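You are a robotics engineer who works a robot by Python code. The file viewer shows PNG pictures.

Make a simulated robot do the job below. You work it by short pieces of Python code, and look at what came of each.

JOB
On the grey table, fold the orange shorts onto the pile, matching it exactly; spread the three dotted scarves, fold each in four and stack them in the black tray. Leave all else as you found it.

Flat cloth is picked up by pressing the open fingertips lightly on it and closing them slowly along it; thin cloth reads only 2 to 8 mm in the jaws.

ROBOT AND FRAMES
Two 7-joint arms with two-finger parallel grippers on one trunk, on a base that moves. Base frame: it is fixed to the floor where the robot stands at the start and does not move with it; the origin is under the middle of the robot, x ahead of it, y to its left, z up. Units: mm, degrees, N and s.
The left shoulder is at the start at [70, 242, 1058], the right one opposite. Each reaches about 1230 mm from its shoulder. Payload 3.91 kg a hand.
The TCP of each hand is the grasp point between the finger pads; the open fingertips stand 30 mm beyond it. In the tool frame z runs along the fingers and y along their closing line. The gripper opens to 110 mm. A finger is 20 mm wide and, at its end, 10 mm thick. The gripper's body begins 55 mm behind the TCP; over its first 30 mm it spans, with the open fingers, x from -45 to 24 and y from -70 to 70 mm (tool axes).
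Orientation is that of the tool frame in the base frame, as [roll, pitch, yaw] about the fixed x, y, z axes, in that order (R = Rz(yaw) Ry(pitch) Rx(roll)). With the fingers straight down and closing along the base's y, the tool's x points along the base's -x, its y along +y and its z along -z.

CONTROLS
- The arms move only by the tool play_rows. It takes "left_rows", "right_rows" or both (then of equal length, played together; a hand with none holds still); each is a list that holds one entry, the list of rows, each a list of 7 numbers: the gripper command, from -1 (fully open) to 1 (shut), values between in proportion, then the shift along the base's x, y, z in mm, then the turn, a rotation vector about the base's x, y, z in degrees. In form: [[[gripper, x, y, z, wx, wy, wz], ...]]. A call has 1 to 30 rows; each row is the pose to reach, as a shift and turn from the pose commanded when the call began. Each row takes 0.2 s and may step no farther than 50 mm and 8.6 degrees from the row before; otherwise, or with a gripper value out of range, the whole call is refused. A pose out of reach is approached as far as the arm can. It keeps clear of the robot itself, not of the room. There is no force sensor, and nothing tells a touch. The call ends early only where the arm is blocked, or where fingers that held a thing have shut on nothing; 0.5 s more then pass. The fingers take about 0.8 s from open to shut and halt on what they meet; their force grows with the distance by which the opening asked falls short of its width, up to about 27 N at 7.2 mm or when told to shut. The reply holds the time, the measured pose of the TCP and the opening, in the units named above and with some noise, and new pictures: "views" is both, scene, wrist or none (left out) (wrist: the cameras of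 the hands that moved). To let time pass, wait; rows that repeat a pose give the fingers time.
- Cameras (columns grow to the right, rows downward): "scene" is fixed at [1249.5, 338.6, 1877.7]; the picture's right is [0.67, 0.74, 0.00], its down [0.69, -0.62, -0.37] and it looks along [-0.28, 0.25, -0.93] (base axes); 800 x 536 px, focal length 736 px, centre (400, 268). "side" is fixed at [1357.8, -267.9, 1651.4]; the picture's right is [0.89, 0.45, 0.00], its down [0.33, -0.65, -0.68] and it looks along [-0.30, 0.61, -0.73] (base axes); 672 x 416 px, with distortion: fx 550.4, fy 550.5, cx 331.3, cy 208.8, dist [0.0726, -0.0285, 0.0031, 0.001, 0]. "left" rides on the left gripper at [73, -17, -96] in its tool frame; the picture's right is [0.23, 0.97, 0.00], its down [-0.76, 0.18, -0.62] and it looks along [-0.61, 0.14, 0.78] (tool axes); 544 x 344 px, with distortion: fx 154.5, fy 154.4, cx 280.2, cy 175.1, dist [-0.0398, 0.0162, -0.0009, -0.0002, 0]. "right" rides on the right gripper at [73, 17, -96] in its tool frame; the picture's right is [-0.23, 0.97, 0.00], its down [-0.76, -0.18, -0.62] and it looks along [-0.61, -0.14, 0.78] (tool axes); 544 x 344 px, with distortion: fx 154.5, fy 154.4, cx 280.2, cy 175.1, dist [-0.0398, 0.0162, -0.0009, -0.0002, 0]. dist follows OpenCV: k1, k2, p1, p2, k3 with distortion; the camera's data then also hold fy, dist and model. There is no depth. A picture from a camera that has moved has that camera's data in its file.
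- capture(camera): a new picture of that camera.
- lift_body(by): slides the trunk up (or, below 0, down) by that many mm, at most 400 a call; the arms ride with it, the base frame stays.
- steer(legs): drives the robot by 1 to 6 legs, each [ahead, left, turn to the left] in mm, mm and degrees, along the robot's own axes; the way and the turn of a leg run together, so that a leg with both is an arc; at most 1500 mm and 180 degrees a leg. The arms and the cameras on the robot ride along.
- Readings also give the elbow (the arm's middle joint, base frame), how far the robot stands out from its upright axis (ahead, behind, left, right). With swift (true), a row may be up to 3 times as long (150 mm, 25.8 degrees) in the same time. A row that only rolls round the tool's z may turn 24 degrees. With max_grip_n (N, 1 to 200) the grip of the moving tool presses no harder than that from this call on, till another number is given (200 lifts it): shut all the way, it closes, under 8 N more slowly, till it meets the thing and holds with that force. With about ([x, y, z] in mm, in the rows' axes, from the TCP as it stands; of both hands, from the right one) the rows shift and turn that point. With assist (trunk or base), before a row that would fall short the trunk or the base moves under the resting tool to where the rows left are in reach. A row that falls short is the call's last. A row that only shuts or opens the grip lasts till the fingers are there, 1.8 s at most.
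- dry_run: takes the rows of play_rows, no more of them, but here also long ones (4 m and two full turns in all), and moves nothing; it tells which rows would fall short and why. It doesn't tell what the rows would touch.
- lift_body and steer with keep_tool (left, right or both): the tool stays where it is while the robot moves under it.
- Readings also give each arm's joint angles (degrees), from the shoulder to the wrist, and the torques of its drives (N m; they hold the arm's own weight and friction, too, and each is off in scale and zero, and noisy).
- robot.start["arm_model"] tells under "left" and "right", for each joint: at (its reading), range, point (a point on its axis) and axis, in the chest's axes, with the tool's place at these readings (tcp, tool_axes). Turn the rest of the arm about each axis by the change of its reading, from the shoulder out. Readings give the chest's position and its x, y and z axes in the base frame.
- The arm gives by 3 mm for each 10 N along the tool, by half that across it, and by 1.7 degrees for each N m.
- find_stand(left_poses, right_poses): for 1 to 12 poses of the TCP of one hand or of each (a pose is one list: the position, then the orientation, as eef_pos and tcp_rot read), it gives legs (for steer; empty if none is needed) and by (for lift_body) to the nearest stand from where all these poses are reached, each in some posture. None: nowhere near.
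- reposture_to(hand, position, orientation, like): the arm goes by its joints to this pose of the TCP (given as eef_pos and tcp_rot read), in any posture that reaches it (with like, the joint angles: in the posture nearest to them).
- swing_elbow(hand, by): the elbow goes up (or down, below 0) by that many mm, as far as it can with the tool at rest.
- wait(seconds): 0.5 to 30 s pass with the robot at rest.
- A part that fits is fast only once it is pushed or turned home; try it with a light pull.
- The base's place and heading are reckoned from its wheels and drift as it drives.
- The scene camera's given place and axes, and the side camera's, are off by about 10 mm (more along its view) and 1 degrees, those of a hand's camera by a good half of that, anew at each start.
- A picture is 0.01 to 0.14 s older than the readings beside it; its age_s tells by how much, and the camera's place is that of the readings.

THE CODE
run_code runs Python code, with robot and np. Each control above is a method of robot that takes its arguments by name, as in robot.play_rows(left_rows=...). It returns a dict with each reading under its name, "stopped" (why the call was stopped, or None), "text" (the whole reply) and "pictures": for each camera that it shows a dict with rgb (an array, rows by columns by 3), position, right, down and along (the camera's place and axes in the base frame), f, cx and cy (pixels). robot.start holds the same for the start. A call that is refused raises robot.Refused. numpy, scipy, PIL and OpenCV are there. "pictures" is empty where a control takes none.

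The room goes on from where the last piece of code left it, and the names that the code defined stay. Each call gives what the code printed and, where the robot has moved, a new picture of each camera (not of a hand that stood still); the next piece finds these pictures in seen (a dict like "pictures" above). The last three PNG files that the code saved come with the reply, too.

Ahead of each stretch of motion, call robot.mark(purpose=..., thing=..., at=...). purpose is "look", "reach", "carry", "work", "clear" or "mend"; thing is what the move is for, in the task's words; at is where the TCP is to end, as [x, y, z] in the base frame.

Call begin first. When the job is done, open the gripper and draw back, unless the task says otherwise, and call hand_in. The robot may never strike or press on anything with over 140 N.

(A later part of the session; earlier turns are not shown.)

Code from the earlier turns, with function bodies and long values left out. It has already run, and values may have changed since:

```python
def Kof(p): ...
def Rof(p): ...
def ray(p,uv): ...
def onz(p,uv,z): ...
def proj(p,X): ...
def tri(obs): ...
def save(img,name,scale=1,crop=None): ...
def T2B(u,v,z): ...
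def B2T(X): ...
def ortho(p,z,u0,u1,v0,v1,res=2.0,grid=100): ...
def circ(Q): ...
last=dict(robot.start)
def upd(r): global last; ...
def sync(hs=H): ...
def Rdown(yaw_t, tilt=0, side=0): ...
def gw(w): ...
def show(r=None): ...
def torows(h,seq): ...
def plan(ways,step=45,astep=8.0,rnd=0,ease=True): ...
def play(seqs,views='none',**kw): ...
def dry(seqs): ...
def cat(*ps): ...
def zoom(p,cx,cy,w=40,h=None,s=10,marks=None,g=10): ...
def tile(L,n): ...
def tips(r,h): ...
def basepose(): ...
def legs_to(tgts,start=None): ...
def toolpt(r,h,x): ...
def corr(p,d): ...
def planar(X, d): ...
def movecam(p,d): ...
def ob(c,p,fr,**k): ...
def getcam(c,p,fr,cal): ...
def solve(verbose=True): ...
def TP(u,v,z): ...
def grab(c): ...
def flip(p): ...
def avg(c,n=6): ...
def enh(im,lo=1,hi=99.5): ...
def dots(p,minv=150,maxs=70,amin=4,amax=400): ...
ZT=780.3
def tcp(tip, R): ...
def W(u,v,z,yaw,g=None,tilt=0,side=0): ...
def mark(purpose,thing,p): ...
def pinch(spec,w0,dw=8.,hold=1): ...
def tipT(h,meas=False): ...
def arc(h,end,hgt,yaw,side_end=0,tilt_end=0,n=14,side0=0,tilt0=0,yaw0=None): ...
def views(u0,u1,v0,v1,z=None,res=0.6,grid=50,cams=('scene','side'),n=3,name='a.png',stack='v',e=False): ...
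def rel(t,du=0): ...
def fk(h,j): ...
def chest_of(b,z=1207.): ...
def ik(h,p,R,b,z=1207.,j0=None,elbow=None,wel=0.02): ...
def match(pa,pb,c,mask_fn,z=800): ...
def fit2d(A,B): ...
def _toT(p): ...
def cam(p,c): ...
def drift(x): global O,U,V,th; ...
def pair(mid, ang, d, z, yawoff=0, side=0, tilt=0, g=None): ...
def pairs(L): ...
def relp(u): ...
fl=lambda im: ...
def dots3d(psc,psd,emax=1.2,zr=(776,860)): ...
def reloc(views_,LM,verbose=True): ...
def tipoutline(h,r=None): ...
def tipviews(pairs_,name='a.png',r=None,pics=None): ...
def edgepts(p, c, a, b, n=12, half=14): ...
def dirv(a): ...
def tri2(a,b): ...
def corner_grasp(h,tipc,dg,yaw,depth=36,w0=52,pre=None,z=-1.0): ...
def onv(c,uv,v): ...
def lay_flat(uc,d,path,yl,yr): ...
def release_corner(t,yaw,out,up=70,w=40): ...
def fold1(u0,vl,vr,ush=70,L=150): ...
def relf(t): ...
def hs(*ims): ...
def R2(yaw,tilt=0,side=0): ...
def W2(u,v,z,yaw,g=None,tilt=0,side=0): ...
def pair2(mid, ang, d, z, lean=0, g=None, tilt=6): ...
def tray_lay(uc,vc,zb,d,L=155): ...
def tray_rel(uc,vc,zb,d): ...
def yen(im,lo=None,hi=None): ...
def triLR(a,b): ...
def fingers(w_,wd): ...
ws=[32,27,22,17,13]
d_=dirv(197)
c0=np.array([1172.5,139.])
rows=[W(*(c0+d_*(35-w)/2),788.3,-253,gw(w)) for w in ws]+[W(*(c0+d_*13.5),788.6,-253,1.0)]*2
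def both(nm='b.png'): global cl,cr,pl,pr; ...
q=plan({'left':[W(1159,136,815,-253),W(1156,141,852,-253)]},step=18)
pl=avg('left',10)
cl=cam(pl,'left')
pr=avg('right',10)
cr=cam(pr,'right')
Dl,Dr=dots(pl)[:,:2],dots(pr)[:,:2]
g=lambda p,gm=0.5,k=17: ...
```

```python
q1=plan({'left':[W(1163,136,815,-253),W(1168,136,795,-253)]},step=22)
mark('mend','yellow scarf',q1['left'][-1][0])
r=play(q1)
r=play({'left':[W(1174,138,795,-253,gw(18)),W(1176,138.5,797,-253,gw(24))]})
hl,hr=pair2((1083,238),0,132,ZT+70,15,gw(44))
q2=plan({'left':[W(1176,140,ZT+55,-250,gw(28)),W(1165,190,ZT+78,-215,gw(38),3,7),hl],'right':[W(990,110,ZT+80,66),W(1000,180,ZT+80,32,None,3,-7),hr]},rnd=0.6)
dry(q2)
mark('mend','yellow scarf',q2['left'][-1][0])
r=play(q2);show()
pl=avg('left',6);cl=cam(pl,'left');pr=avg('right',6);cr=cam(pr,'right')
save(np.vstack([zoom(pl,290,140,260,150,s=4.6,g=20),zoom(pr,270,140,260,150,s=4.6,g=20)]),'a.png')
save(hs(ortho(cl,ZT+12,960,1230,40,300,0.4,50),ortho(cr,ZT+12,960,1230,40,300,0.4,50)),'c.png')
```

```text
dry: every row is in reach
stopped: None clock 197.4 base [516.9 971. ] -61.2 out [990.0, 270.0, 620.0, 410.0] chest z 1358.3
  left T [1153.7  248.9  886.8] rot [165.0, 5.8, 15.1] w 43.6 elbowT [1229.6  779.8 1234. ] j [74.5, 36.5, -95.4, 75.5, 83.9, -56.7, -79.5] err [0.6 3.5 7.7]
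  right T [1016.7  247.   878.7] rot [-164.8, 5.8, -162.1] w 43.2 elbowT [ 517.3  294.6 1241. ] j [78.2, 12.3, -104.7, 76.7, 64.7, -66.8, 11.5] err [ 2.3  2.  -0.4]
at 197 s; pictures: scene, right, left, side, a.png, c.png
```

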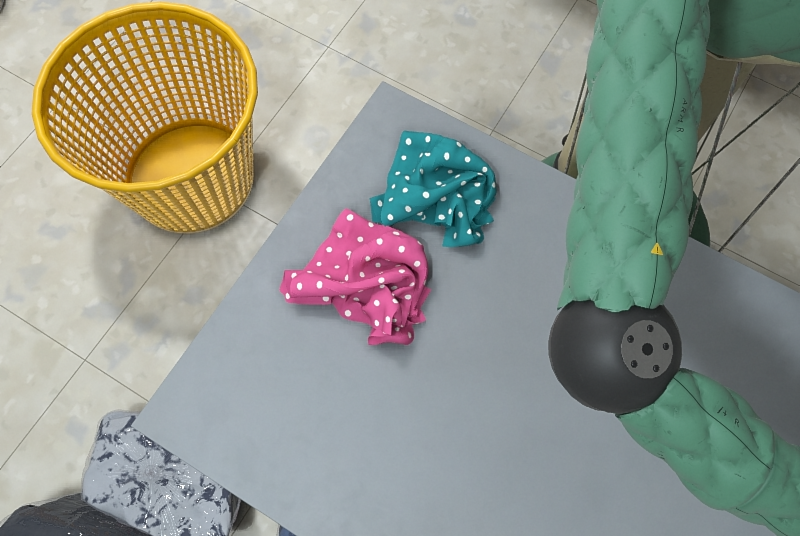

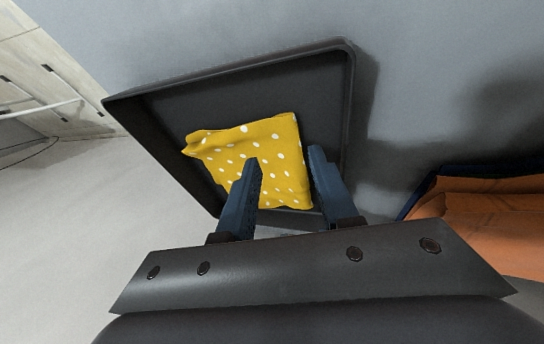

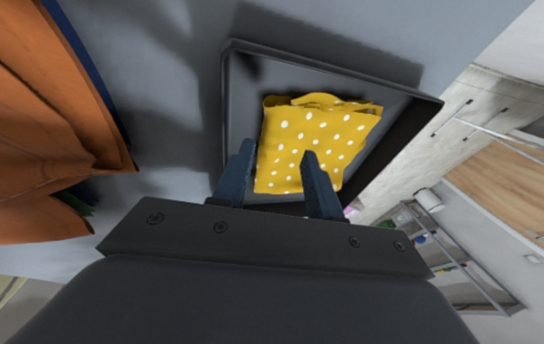

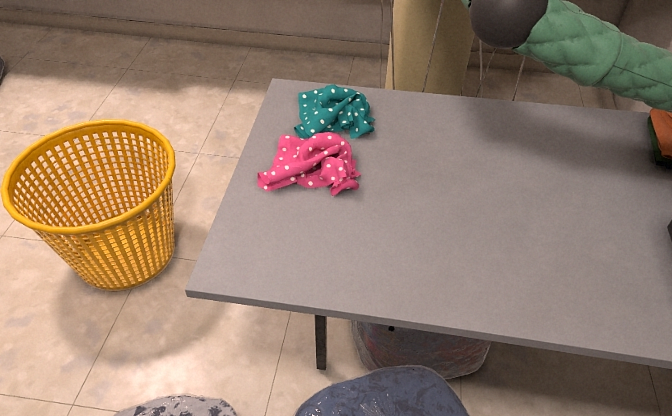

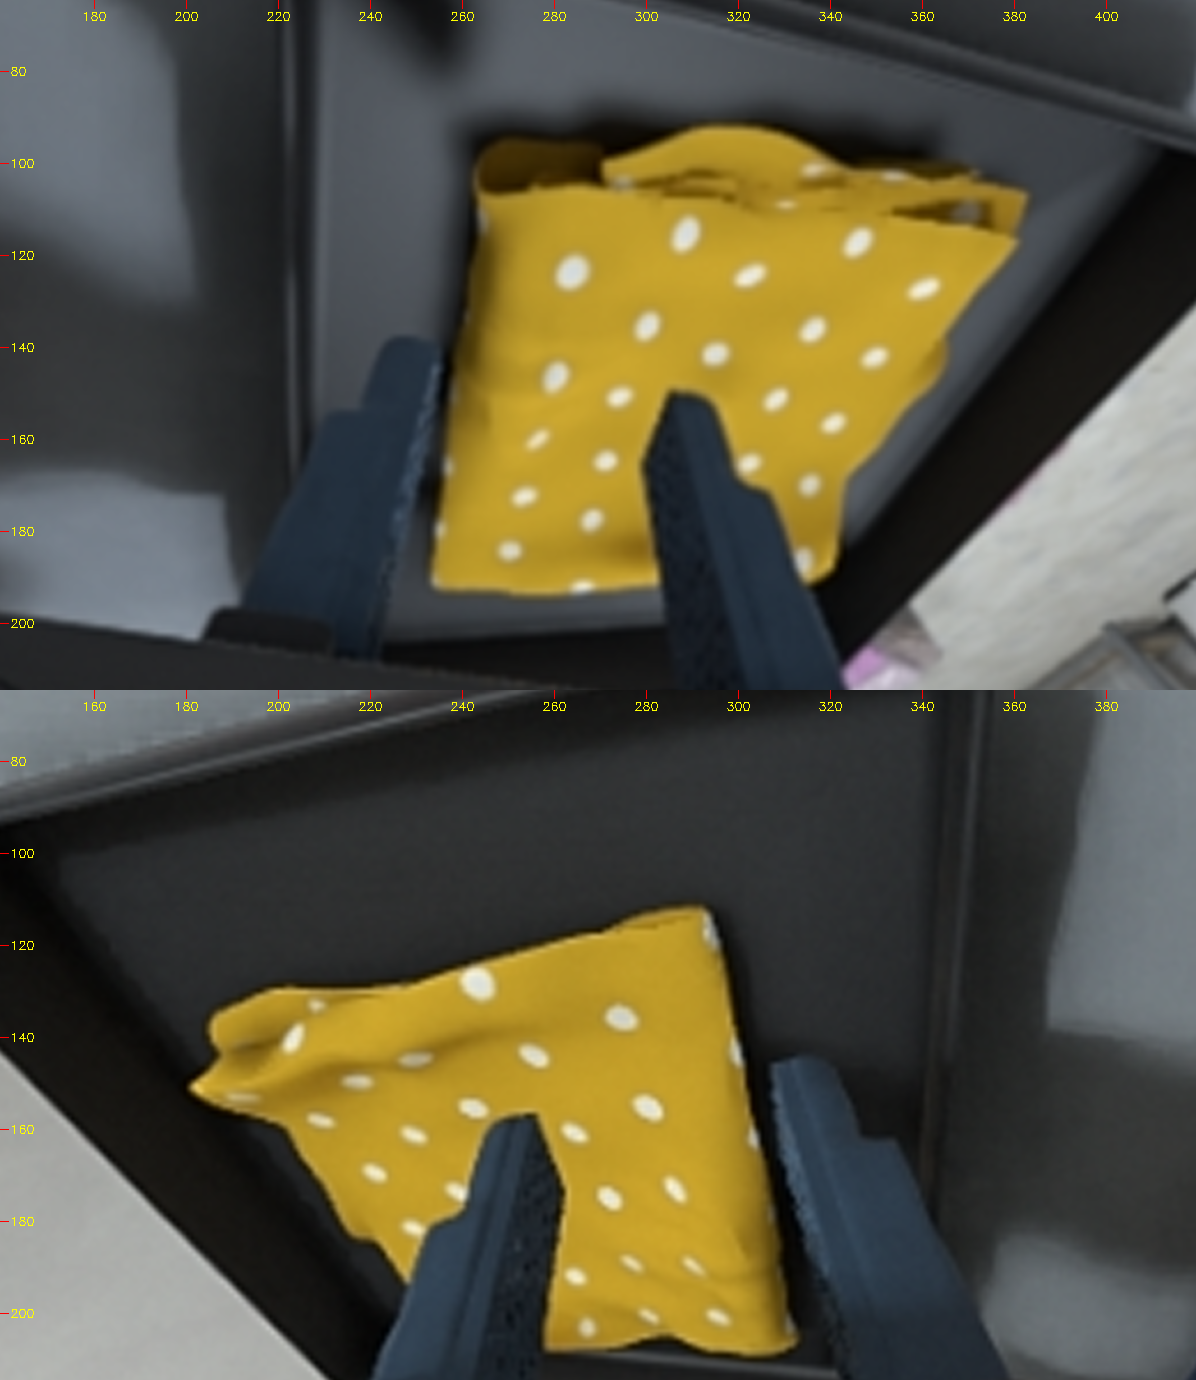

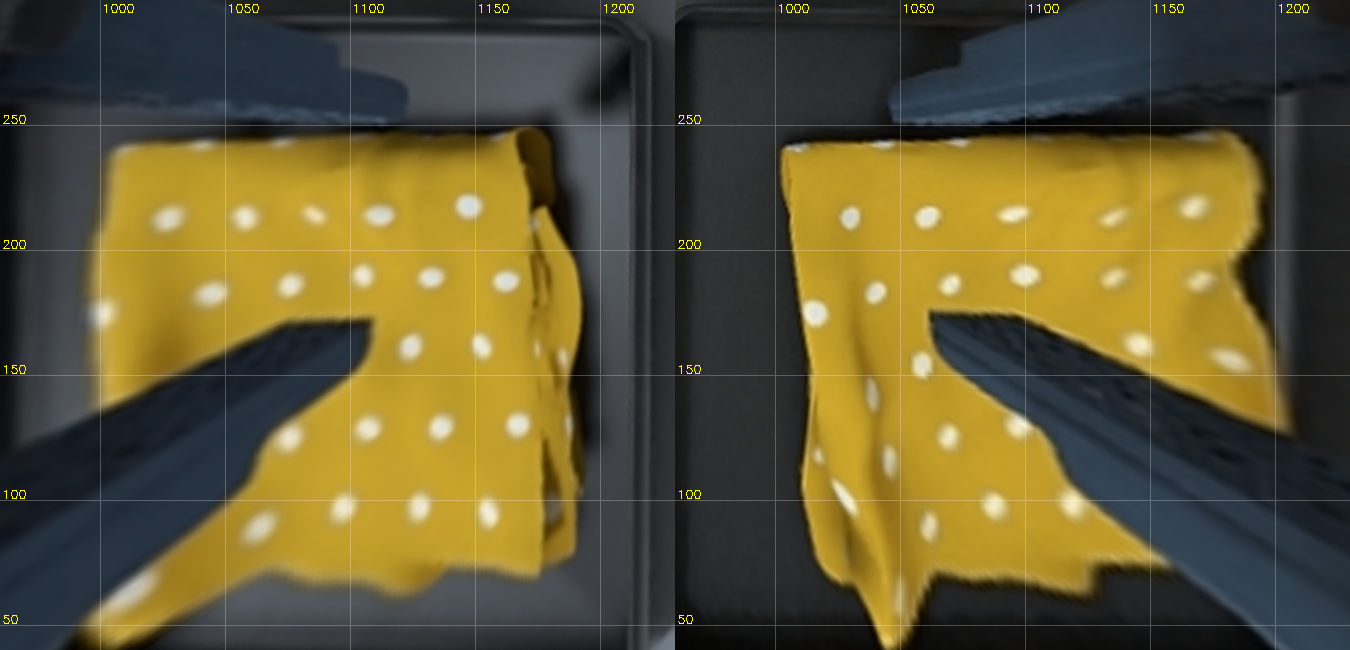

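```python
sync()
a=pair2((1083,241),0,129,805,7,gw(36));b=pair2((1083,240),0,129,785.5,5,gw(35))
q=plan(pairs([a,b]),step=[30,9])
mark('mend','yellow scarf',q['left'][-1][0])
r=play(q);show();print(tipT('left',True),tipT('right',True))
pl=avg('left',4);cl=cam(pl,'left');pr=avg('right',4);cr=cam(pr,'right')
save(np.vstack([zoom(pl,290,150,200,110,s=6,g=20),zoom(pr,270,150,200,110,s=6,g=20)]),'a.png')
```

```text
stopped: None clock 198.5 base [516.9 971.1] -61.2 out [1000.0, 270.0, 570.0, 400.0] chest z 1359.2
  left T [1150.4  244.   817.9] rot [175.0, 6.1, 15.6] w 35.8 elbowT [1192.   733.5 1204.1] j [71.8, 29.8, -97.2, 64.0, 87.9, -62.6, -84.8] err [-0.6  1.3  2.7]
  right T [1014.4  243.   817.3] rot [-174.9, 5.9, -163.1] w 35.2 elbowT [ 521.8  309.9 1195. ] j [72.9, 11.2, -102.1, 68.3, 73.3, -63.5, 1.6] err [-1.1  0.2  2.1]
[1147.2  241.4  788.2] [1017.5  240.4  787.6]
at 199 s; pictures: scene, right, left, side, a.png
```

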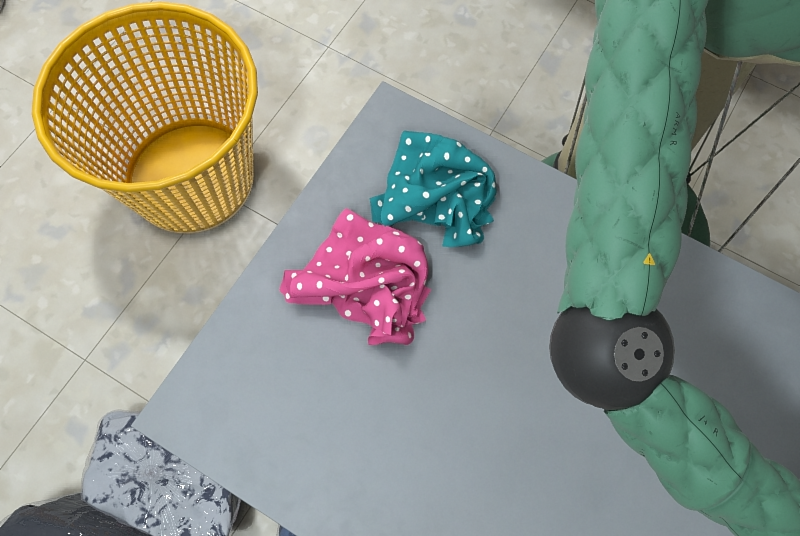

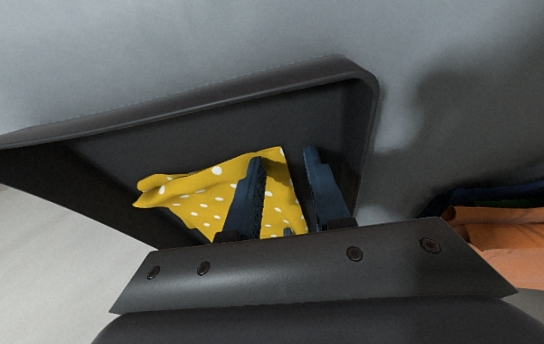

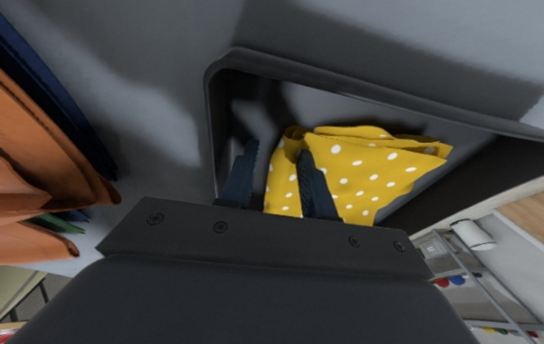

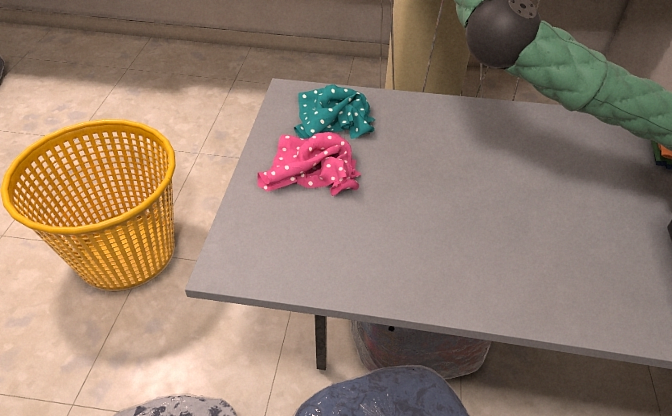

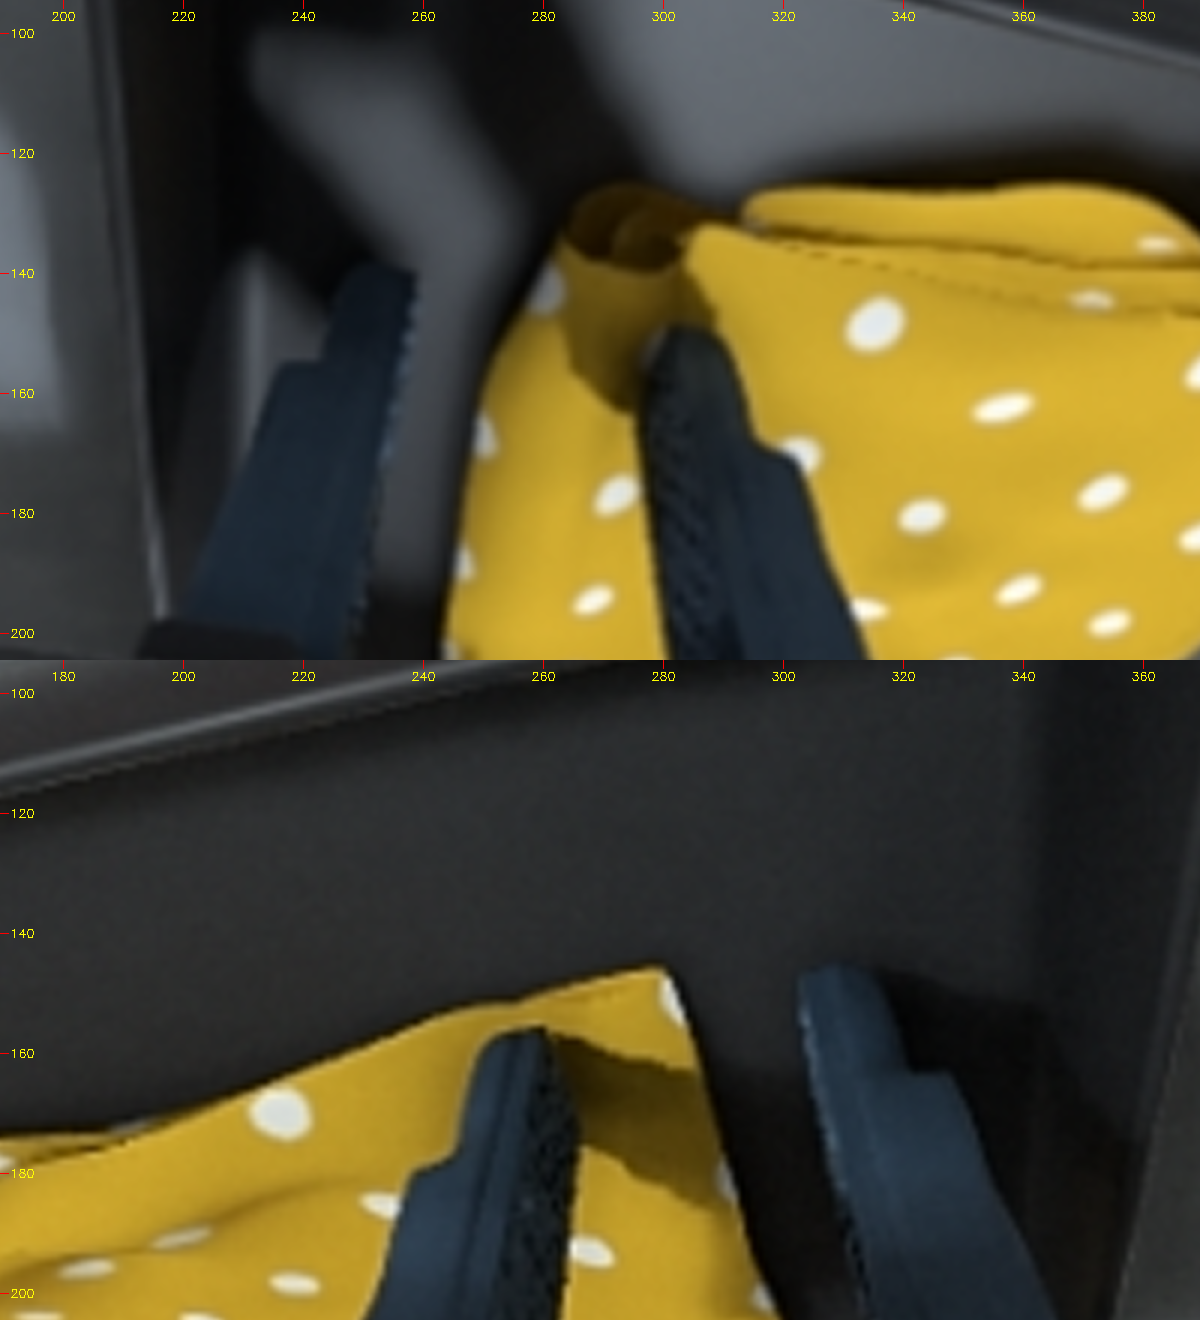

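```python
q=pinch({'left':(0,-1),'right':(0,-1)},35,dw=6,hold=1)
mark('mend','yellow scarf',q['left'][-1][0])
r=play(q);print(last['left_grip_width'],last['right_grip_width'],tipT('left',True),tipT('right',True))
if min(last['left_grip_width'],last['right_grip_width'])>1.5:
    q=plan(pairs([pair2((1083,226),0,130,ZT+60,3),pair2((1083,232),0,131,ZT+170,0),pair2((1083,262),0,131,ZT+232,0),pair2((1083,305),0,131,ZT+236,0)]),step=[28,36,30,25],rnd=0.6)
    dry(q);mark('mend','yellow scarf',q['left'][-1][0])
    r=play(q)
show()
pl=avg('left',4);cl=cam(pl,'left');pr=avg('right',4);cr=cam(pr,'right')
save(np.vstack([zoom(pl,290,120,220,130,s=5.4,g=20),zoom(pr,270,120,220,130,s=5.4,g=20)]),'a.png')
```

```text
8.8 7.4 [1147.   226.   788.1] [1018.   225.4  787.4]
dry: every row is in reach
STOPPED stopped in row 4 (right hand): the held thing left the tool; the commanded pose is now the measured one
stopped: stopped in row 4 (right hand): the held thing left the tool; the commanded pose is now the measured one clock 201.3 base [516.8 971.1] -61.3 out [1020.0, 270.0, 570.0, 420.0] chest z 1357.8
  left T [1151.5  229.1  896.6] rot [177.8, 5.9, 15.9] w 3.2 elbowT [1198.7  724.2 1245. ] j [77.0, 30.0, -96.8, 66.1, 90.2, -69.9, -83.3] err [0. 0. 0.]
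  right T [1014.9  228.4  896.3] rot [-177.8, 5.9, -163.3] w 0.0 elbowT [ 507.5  293.3 1233. ] j [77.0, 13.4, -99.0, 71.4, 78.8, -68.4, -0.5] err [0. 0. 0.]
at 201 s; pictures: scene, right, left, side, a.png
```

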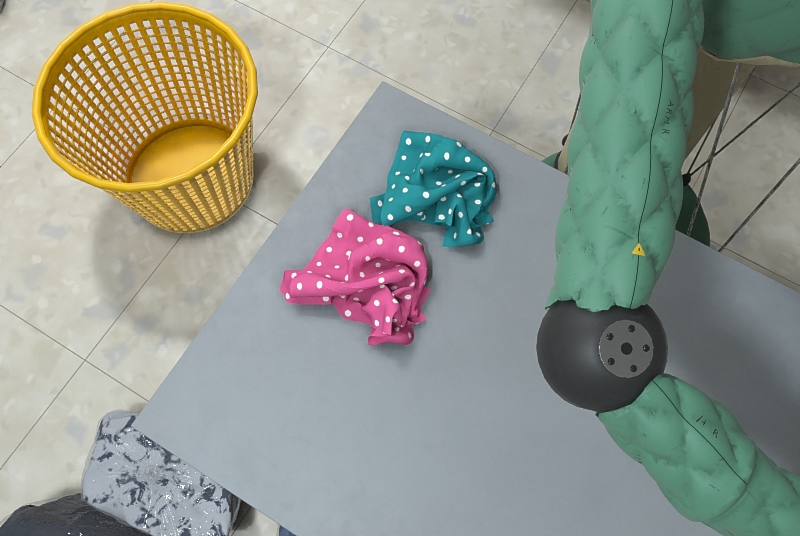

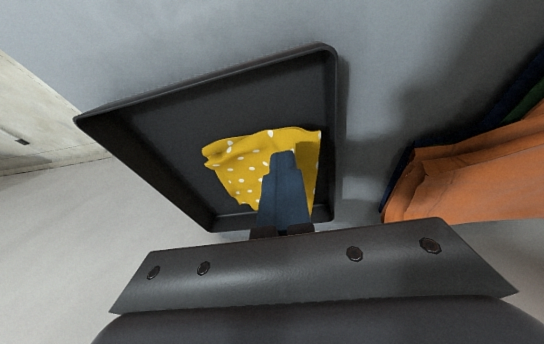

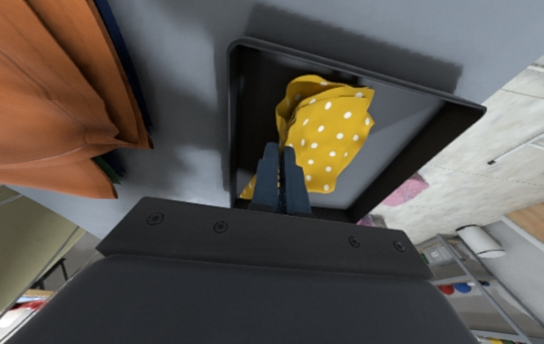

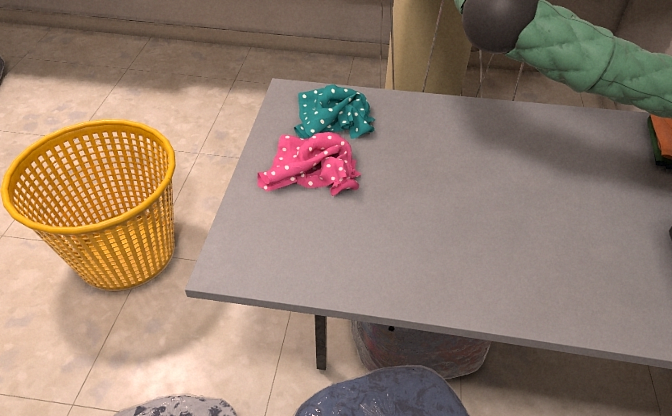

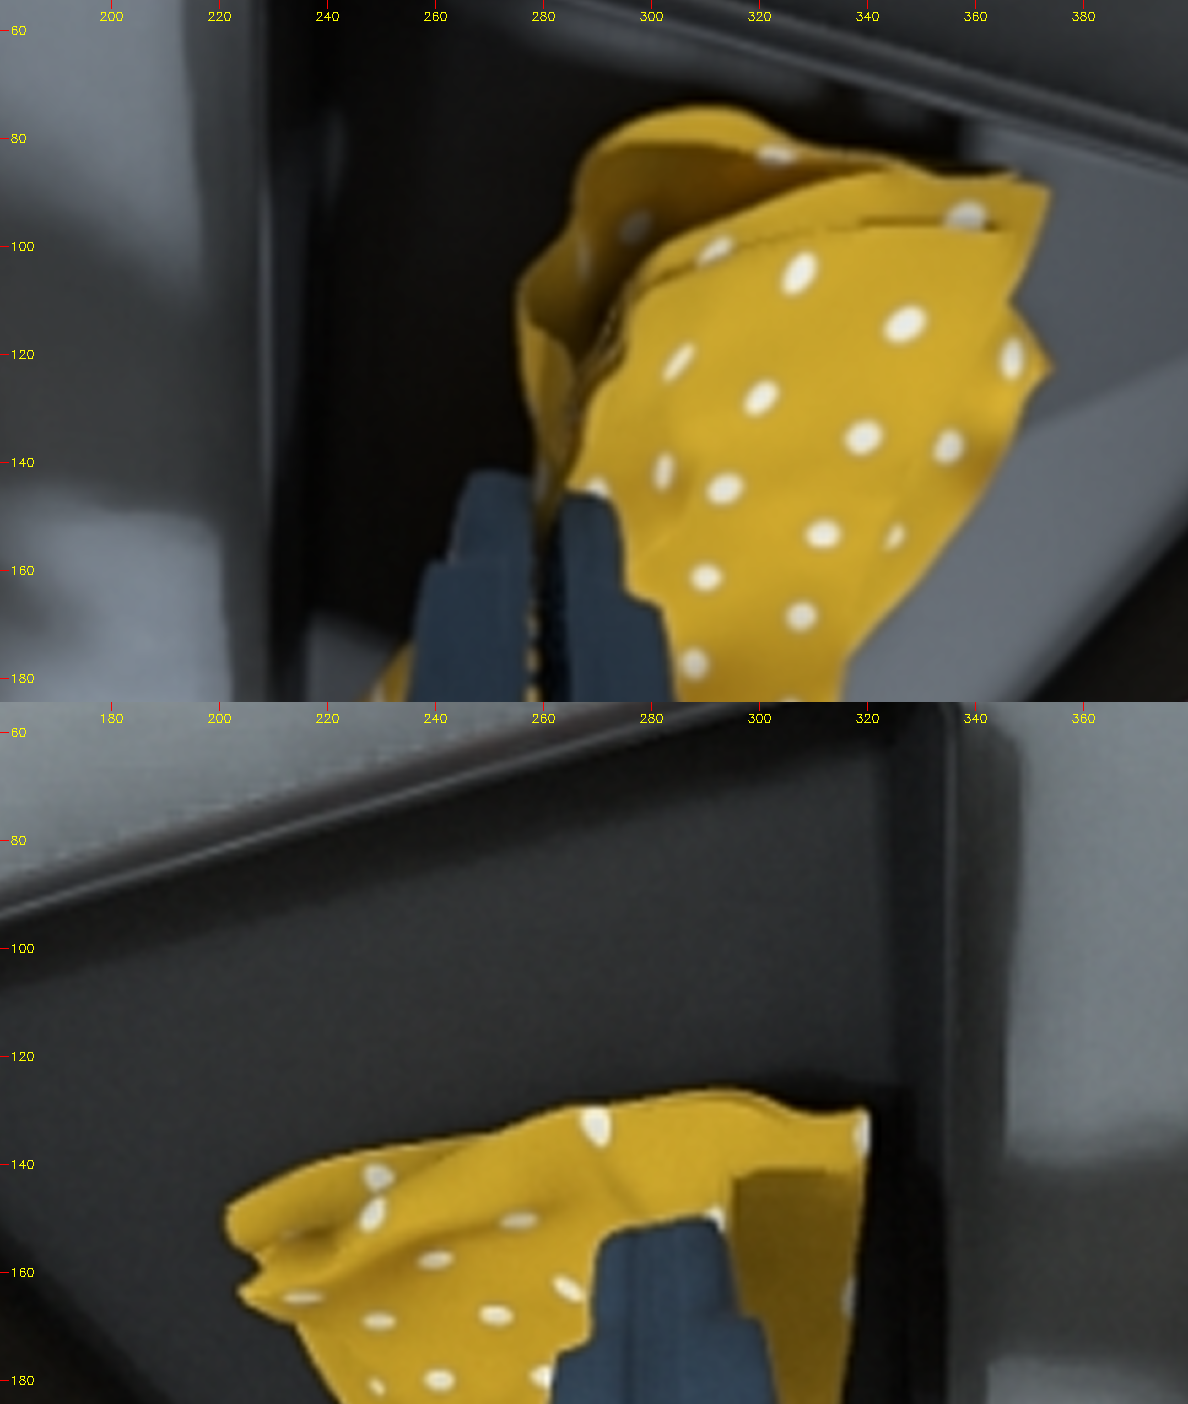

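```python
pl=avg('left',6);cl=cam(pl,'left');pr=avg('right',6);cr=cam(pr,'right')
save(hs(ortho(cl,ZT+14,960,1230,60,300,0.4,50),ortho(cr,ZT+14,960,1230,60,300,0.4,50)),'c.png')
save(np.vstack([zoom(pl,300,145,200,150,s=5,g=20),zoom(pr,265,175,200,120,s=5,g=20)]),'a.png')
print(dots(pl)[:,:2].round(1).tolist());print(dots(pr)[:,:2].round(1).tolist())
for z in(786,795,805,815): print(z,B2T(onz(cr,np.array([(319.8,130.5),(318,160),(313,200),(293,126.5),(269.5,132.5)]),z))[:,:2].round().tolist())
```

```text
[[323.4, 83.1], [358.6, 94.3], [312.2, 100.6], [327.6, 105.0], [347.1, 114.5], [305.1, 121.5], [367.0, 120.9], [320.5, 128.3], [339.5, 135.4], [355.1, 137.4], [302.4, 141.9], [313.8, 145.0], [332.0, 153.3], [345.4, 153.8], [310.2, 161.5], [328.0, 168.7], [308.1, 177.4], [325.9, 187.2]]
[[270.1, 132.6], [229.6, 142.7], [228.6, 149.4], [255.8, 150.4], [240.2, 157.9], [265.0, 163.5], [216.0, 165.0], [251.5, 168.0], [229.7, 169.2], [240.9, 180.1], [249.5, 190.5], [237.2, 192.4]]
786 [[1043.0, 272.0], [1093.0, 267.0], [1196.0, 251.0], [1030.0, 238.0], [1032.0, 206.0]]
795 [[1038.0, 271.0], [1086.0, 266.0], [1183.0, 251.0], [1025.0, 239.0], [1027.0, 208.0]]
805 [[1032.0, 269.0], [1077.0, 264.0], [1169.0, 250.0], [1020.0, 239.0], [1022.0, 210.0]]
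815 [[1026.0, 268.0], [1069.0, 263.0], [1155.0, 250.0], [1015.0, 239.0], [1017.0, 212.0]]
at 201 s; pictures: c.png, a.png
```

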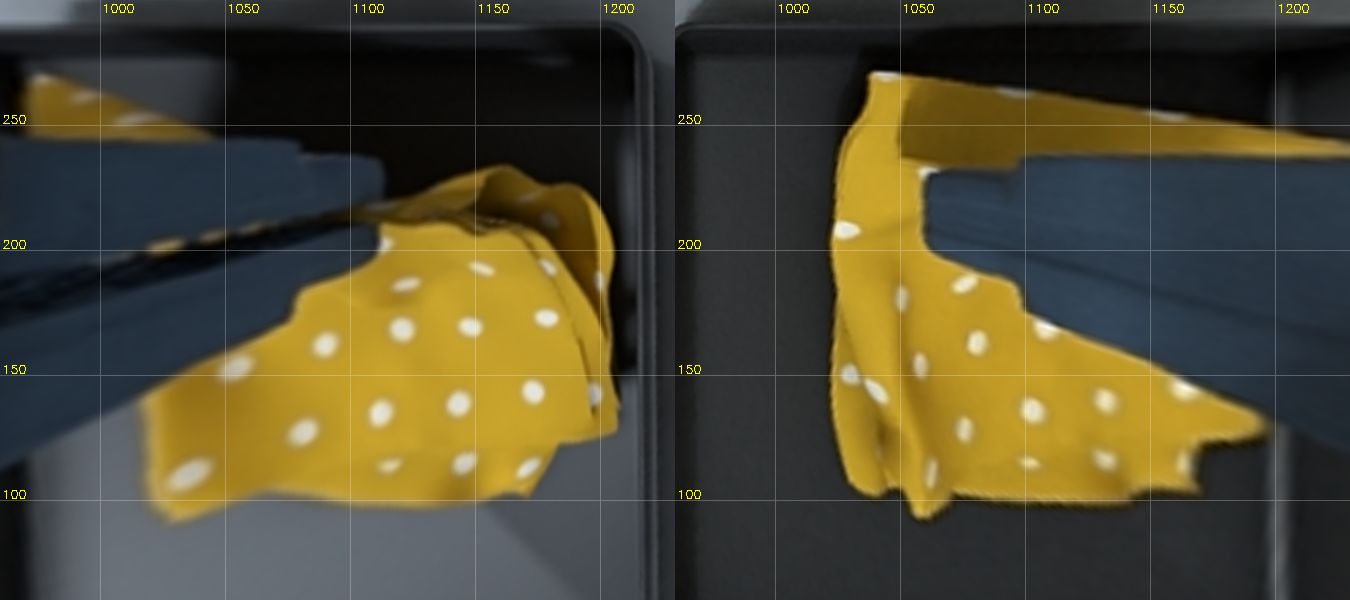

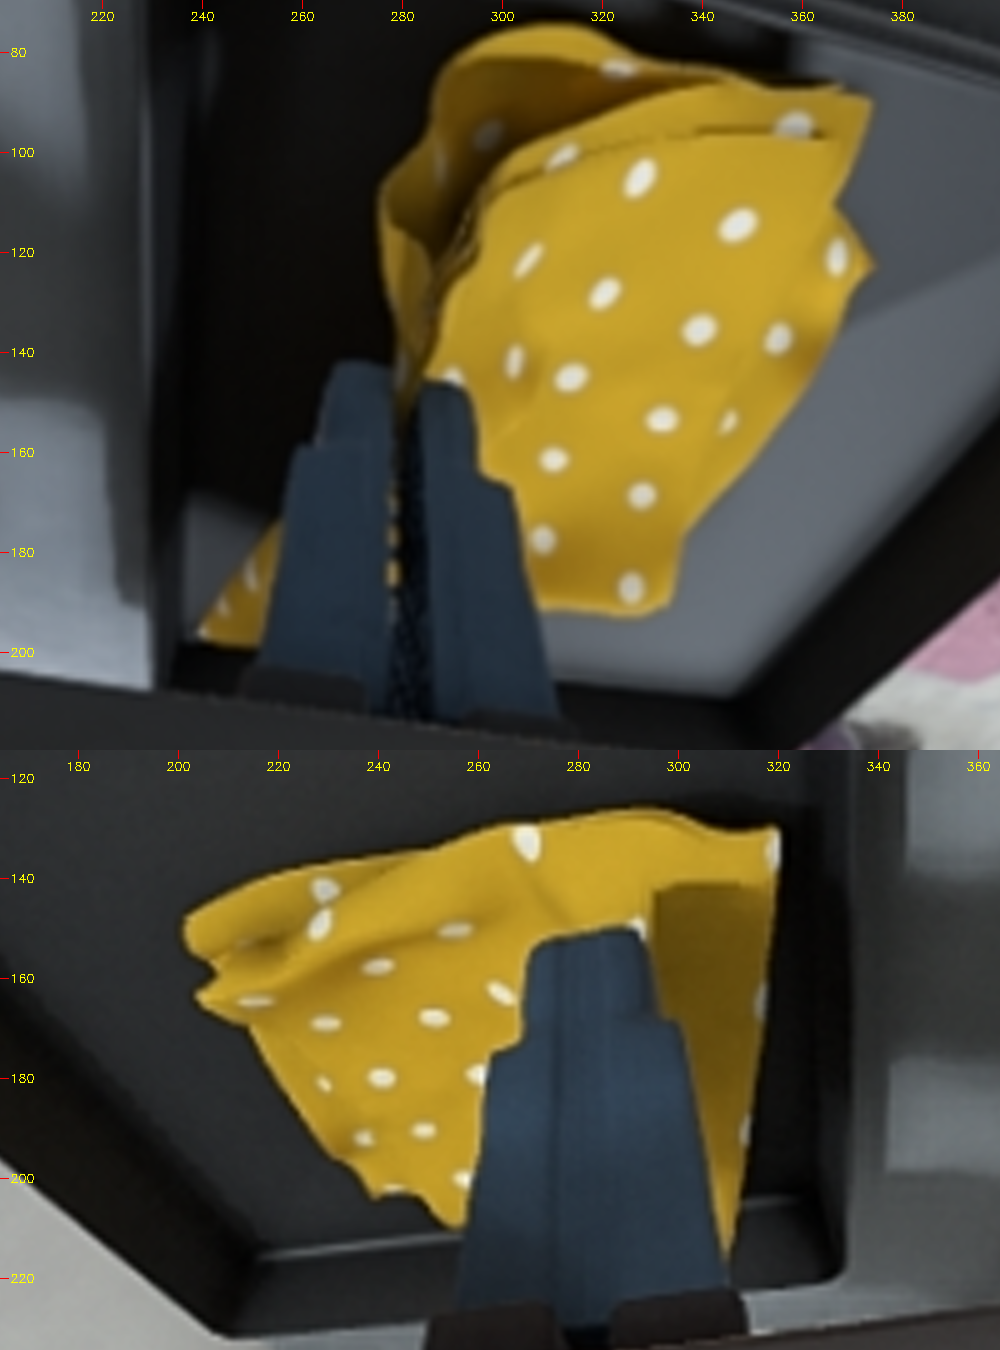

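```python
for k,(a,b) in {'X':((239.3,196.3),(319.8,130.5)),'d1':((240,196),(319.3,134.5)),'d2':((244,191),(316.5,165)),'d3':((249.5,184.5),(313.3,190)),'r1':((308.1,177.4),(251.5,168)),'r2':((328,168.7),(229.7,169.2)),'r3':((325.9,187.2),(216,165)),'r4':((310.2,161.5),(260,179))}.items(): print(k,*triLR(a,b))
print(tipT('left',True),tipT('right',True))
for z in(795,805,815,825): print(z,B2T(onz(cr,np.array([(292,149),(265,163.5),(255.8,150.4),(270.1,132.6),(294.5,141.5),(318.5,142)]),z))[:,:2].round().tolist())
w_=W2(1036,247,818,-14,gw(42),20,-25);print(fingers(w_,42),fingers(w_,62),B2T(w_[0]))
```

```text
X [1019.5  266.3  826.8] 0.0
d1 [1023.   265.2  828.6] 0.1
d2 [1053.4  258.5  841.3] 0.0
d3 [1082.6  251.3  852.7] 0.2
r1 [1070.2  165.3  809.1] 4.3
r2 [1078.6  125.4  790.8] 0.5
r3 [1052.1  122.   809.6] 0.6
r4 [1098.5  170.   804.3] 2.7
[1148.4  228.   866.8] [1018.   227.3  866.5]
795 [[1058.0, 231.0], [1076.0, 187.0], [1050.0, 181.0], [1027.0, 208.0], [1047.0, 237.0], [1055.0, 268.0]]
805 [[1051.0, 232.0], [1068.0, 190.0], [1043.0, 185.0], [1022.0, 211.0], [1041.0, 237.0], [1048.0, 267.0]]
815 [[1044.0, 233.0], [1060.0, 194.0], [1037.0, 189.0], [1017.0, 213.0], [1035.0, 238.0], [1041.0, 266.0]]
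825 [[1037.0, 234.0], [1052.0, 197.0], [1030.0, 192.0], [1012.0, 215.0], [1028.0, 238.0], [1034.0, 264.0]]
[array([1031.4,  228.5,  826.9]), array([1040.6,  265.5,  809.1])] [array([1029.2,  219.7,  831.1]), array([1042.8,  274.3,  804.9])] [1028.9  261.   843.5]
at 201 s; pictures: none, as the robot has not moved
```

```python
F=np.array([1035,262.6,833.]);w_=W2(0,0,0,-13,None,22,-25);Rg=w_[1]
f_=B2T(T2B(0,0,0)+Rg.apply([0,0,1.]));c_=B2T(T2B(0,0,0)+Rg.apply([0,1.,0]));c_=c_*np.sign(c_[1]);print(f_,c_)
ctr=F+25*f_-10*c_
G=lambda p,g=None:W2(*p,-13,g,22,-25)
q=plan({'right':[W2(1024,250,868,-8,gw(30),16,-16),G(ctr-36*f_,gw(40)),G(ctr)]},step=[30,25,18],astep=7,rnd=0.3)
dry(q);mark('mend','yellow scarf',q['right'][-1][0])
r=play(q);print(tipT('right',True),ctr)
pr=avg('right',3);a_=zoom(pr,280,150,160,110,s=6,g=20)
r=play({'right':[G(ctr+c_*(40-w)/40*10,gw(w)) for w in(32,24,16)]+[G(ctr+c_*9,1.0)]*2});show()
pr=avg('right',3);save(np.vstack([a_,zoom(pr,280,150,160,110,s=6,g=20)]),'a.png')
```

```text
[ 0.3 -0.5 -0.8] [ 0.2  0.9 -0.4]
dry: every row is in reach
[1039.   242.   818.4] [1039.9  242.1  816.2]
stopped: None clock 205.3 base [516.9 971. ] -61.3 out [1020.0, 270.0, 570.0, 410.0] chest z 1358.7
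  left T [1150.9  229.6  897.3] rot [177.8, 5.9, 15.9] w 3.2 elbowT [1198.7  724.2 1245. ] j [77.0, 30.0, -96.8, 66.1, 90.1, -69.8, -83.2] err [-0.7  0.3  0.7]
  right T [1030.9  263.9  837.9] rot [-153.3, 19.9, -166.8] w 3.0 elbowT [ 512.8  304.2 1202. ] j [74.0, 12.3, -106.8, 80.4, 40.4, -61.2, 35.8] err [-2.4 -0.8  0.3]
at 205 s; pictures: scene, right, side, a.png
```

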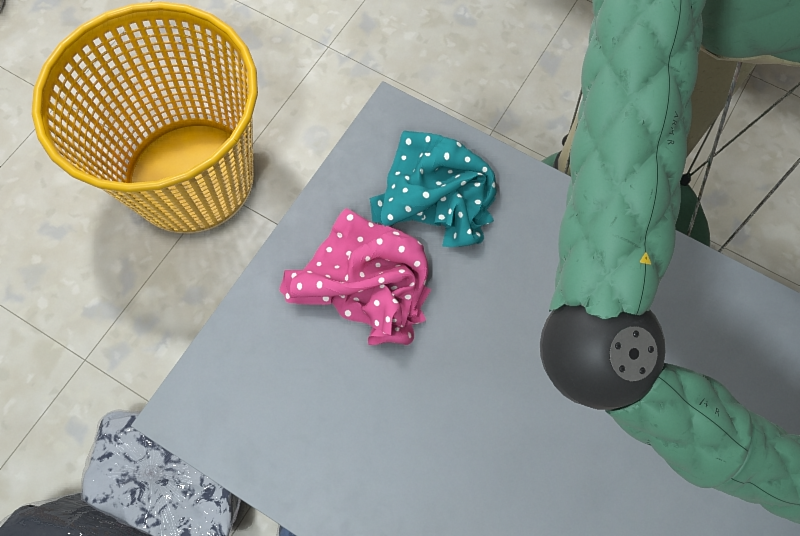

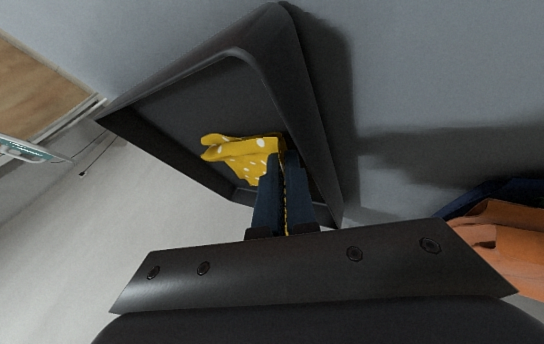

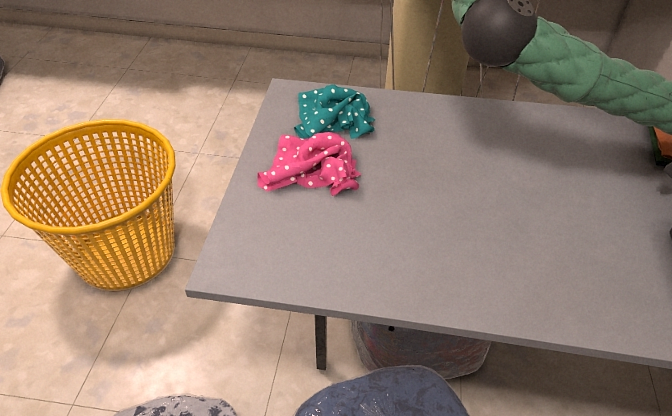

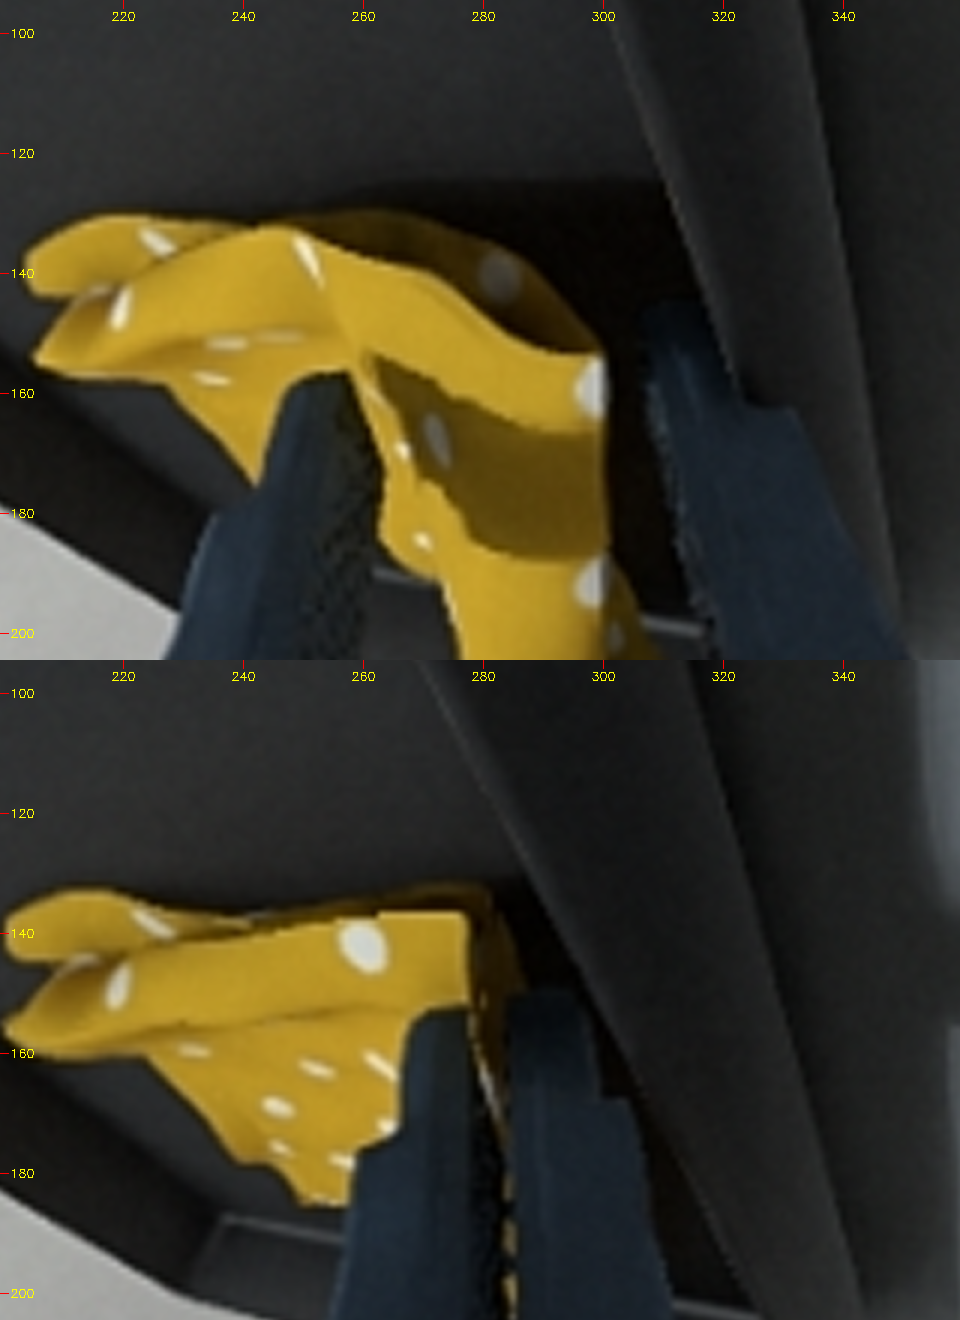

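```python
print(tipT('left',True),tipT('right',True))
P2=lambda m,z,ln=0,g=None,d=124:pair2(m,0,d,z,ln,g,8)
q=plan(pairs([P2((1088,236),ZT+110,6,d=123),P2((1088,240),ZT+175,0),P2((1088,265),ZT+226,0),P2((1088,312),ZT+228,0)]),step=[28,36,30,25],astep=7,rnd=0.5)
dry(q);mark('mend','yellow scarf',q['left'][-1][0])
r=play(q)
show()
pl=avg('left',5);cl=cam(pl,'left');pr=avg('right',5);cr=cam(pr,'right')
g=lambda p,gm=0.6,k=10:np.clip(np.array(p['rgb'],float)**gm*k,0,255).astype(np.uint8)
save(hs(zoom(g(pl),288,125,110,130,s=7,g=20),zoom(g(pr),272,125,110,130,s=7,g=20)),'a.png')
```

```text
[1147.8  228.5  867.5] [1039.3  250.   812.7]
dry: every row is in reach
stopped: None clock 208.8 base [516.9 971. ] -61.2 out [960.0, 270.0, 660.0, 440.0] chest z 1358.7
  left T [1152.8  312.8 1039.4] rot [179.9, 8.0, 16.4] w 3.2 elbowT [1258.5  810.9 1316. ] j [84.6, 41.7, -94.7, 84.7, 94.0, -78.9, -76.6] err [-1.5  0.4  1.4]
  right T [1019.8  312.5 1038.7] rot [-179.9, 8.1, -163.7] w 3.0 elbowT [ 490.5  274.3 1308. ] j [84.8, 16.0, -96.1, 86.8, 83.2, -73.9, 10.5] err [-2.  -0.1  0.7]
at 209 s; pictures: scene, right, left, side, a.png
```

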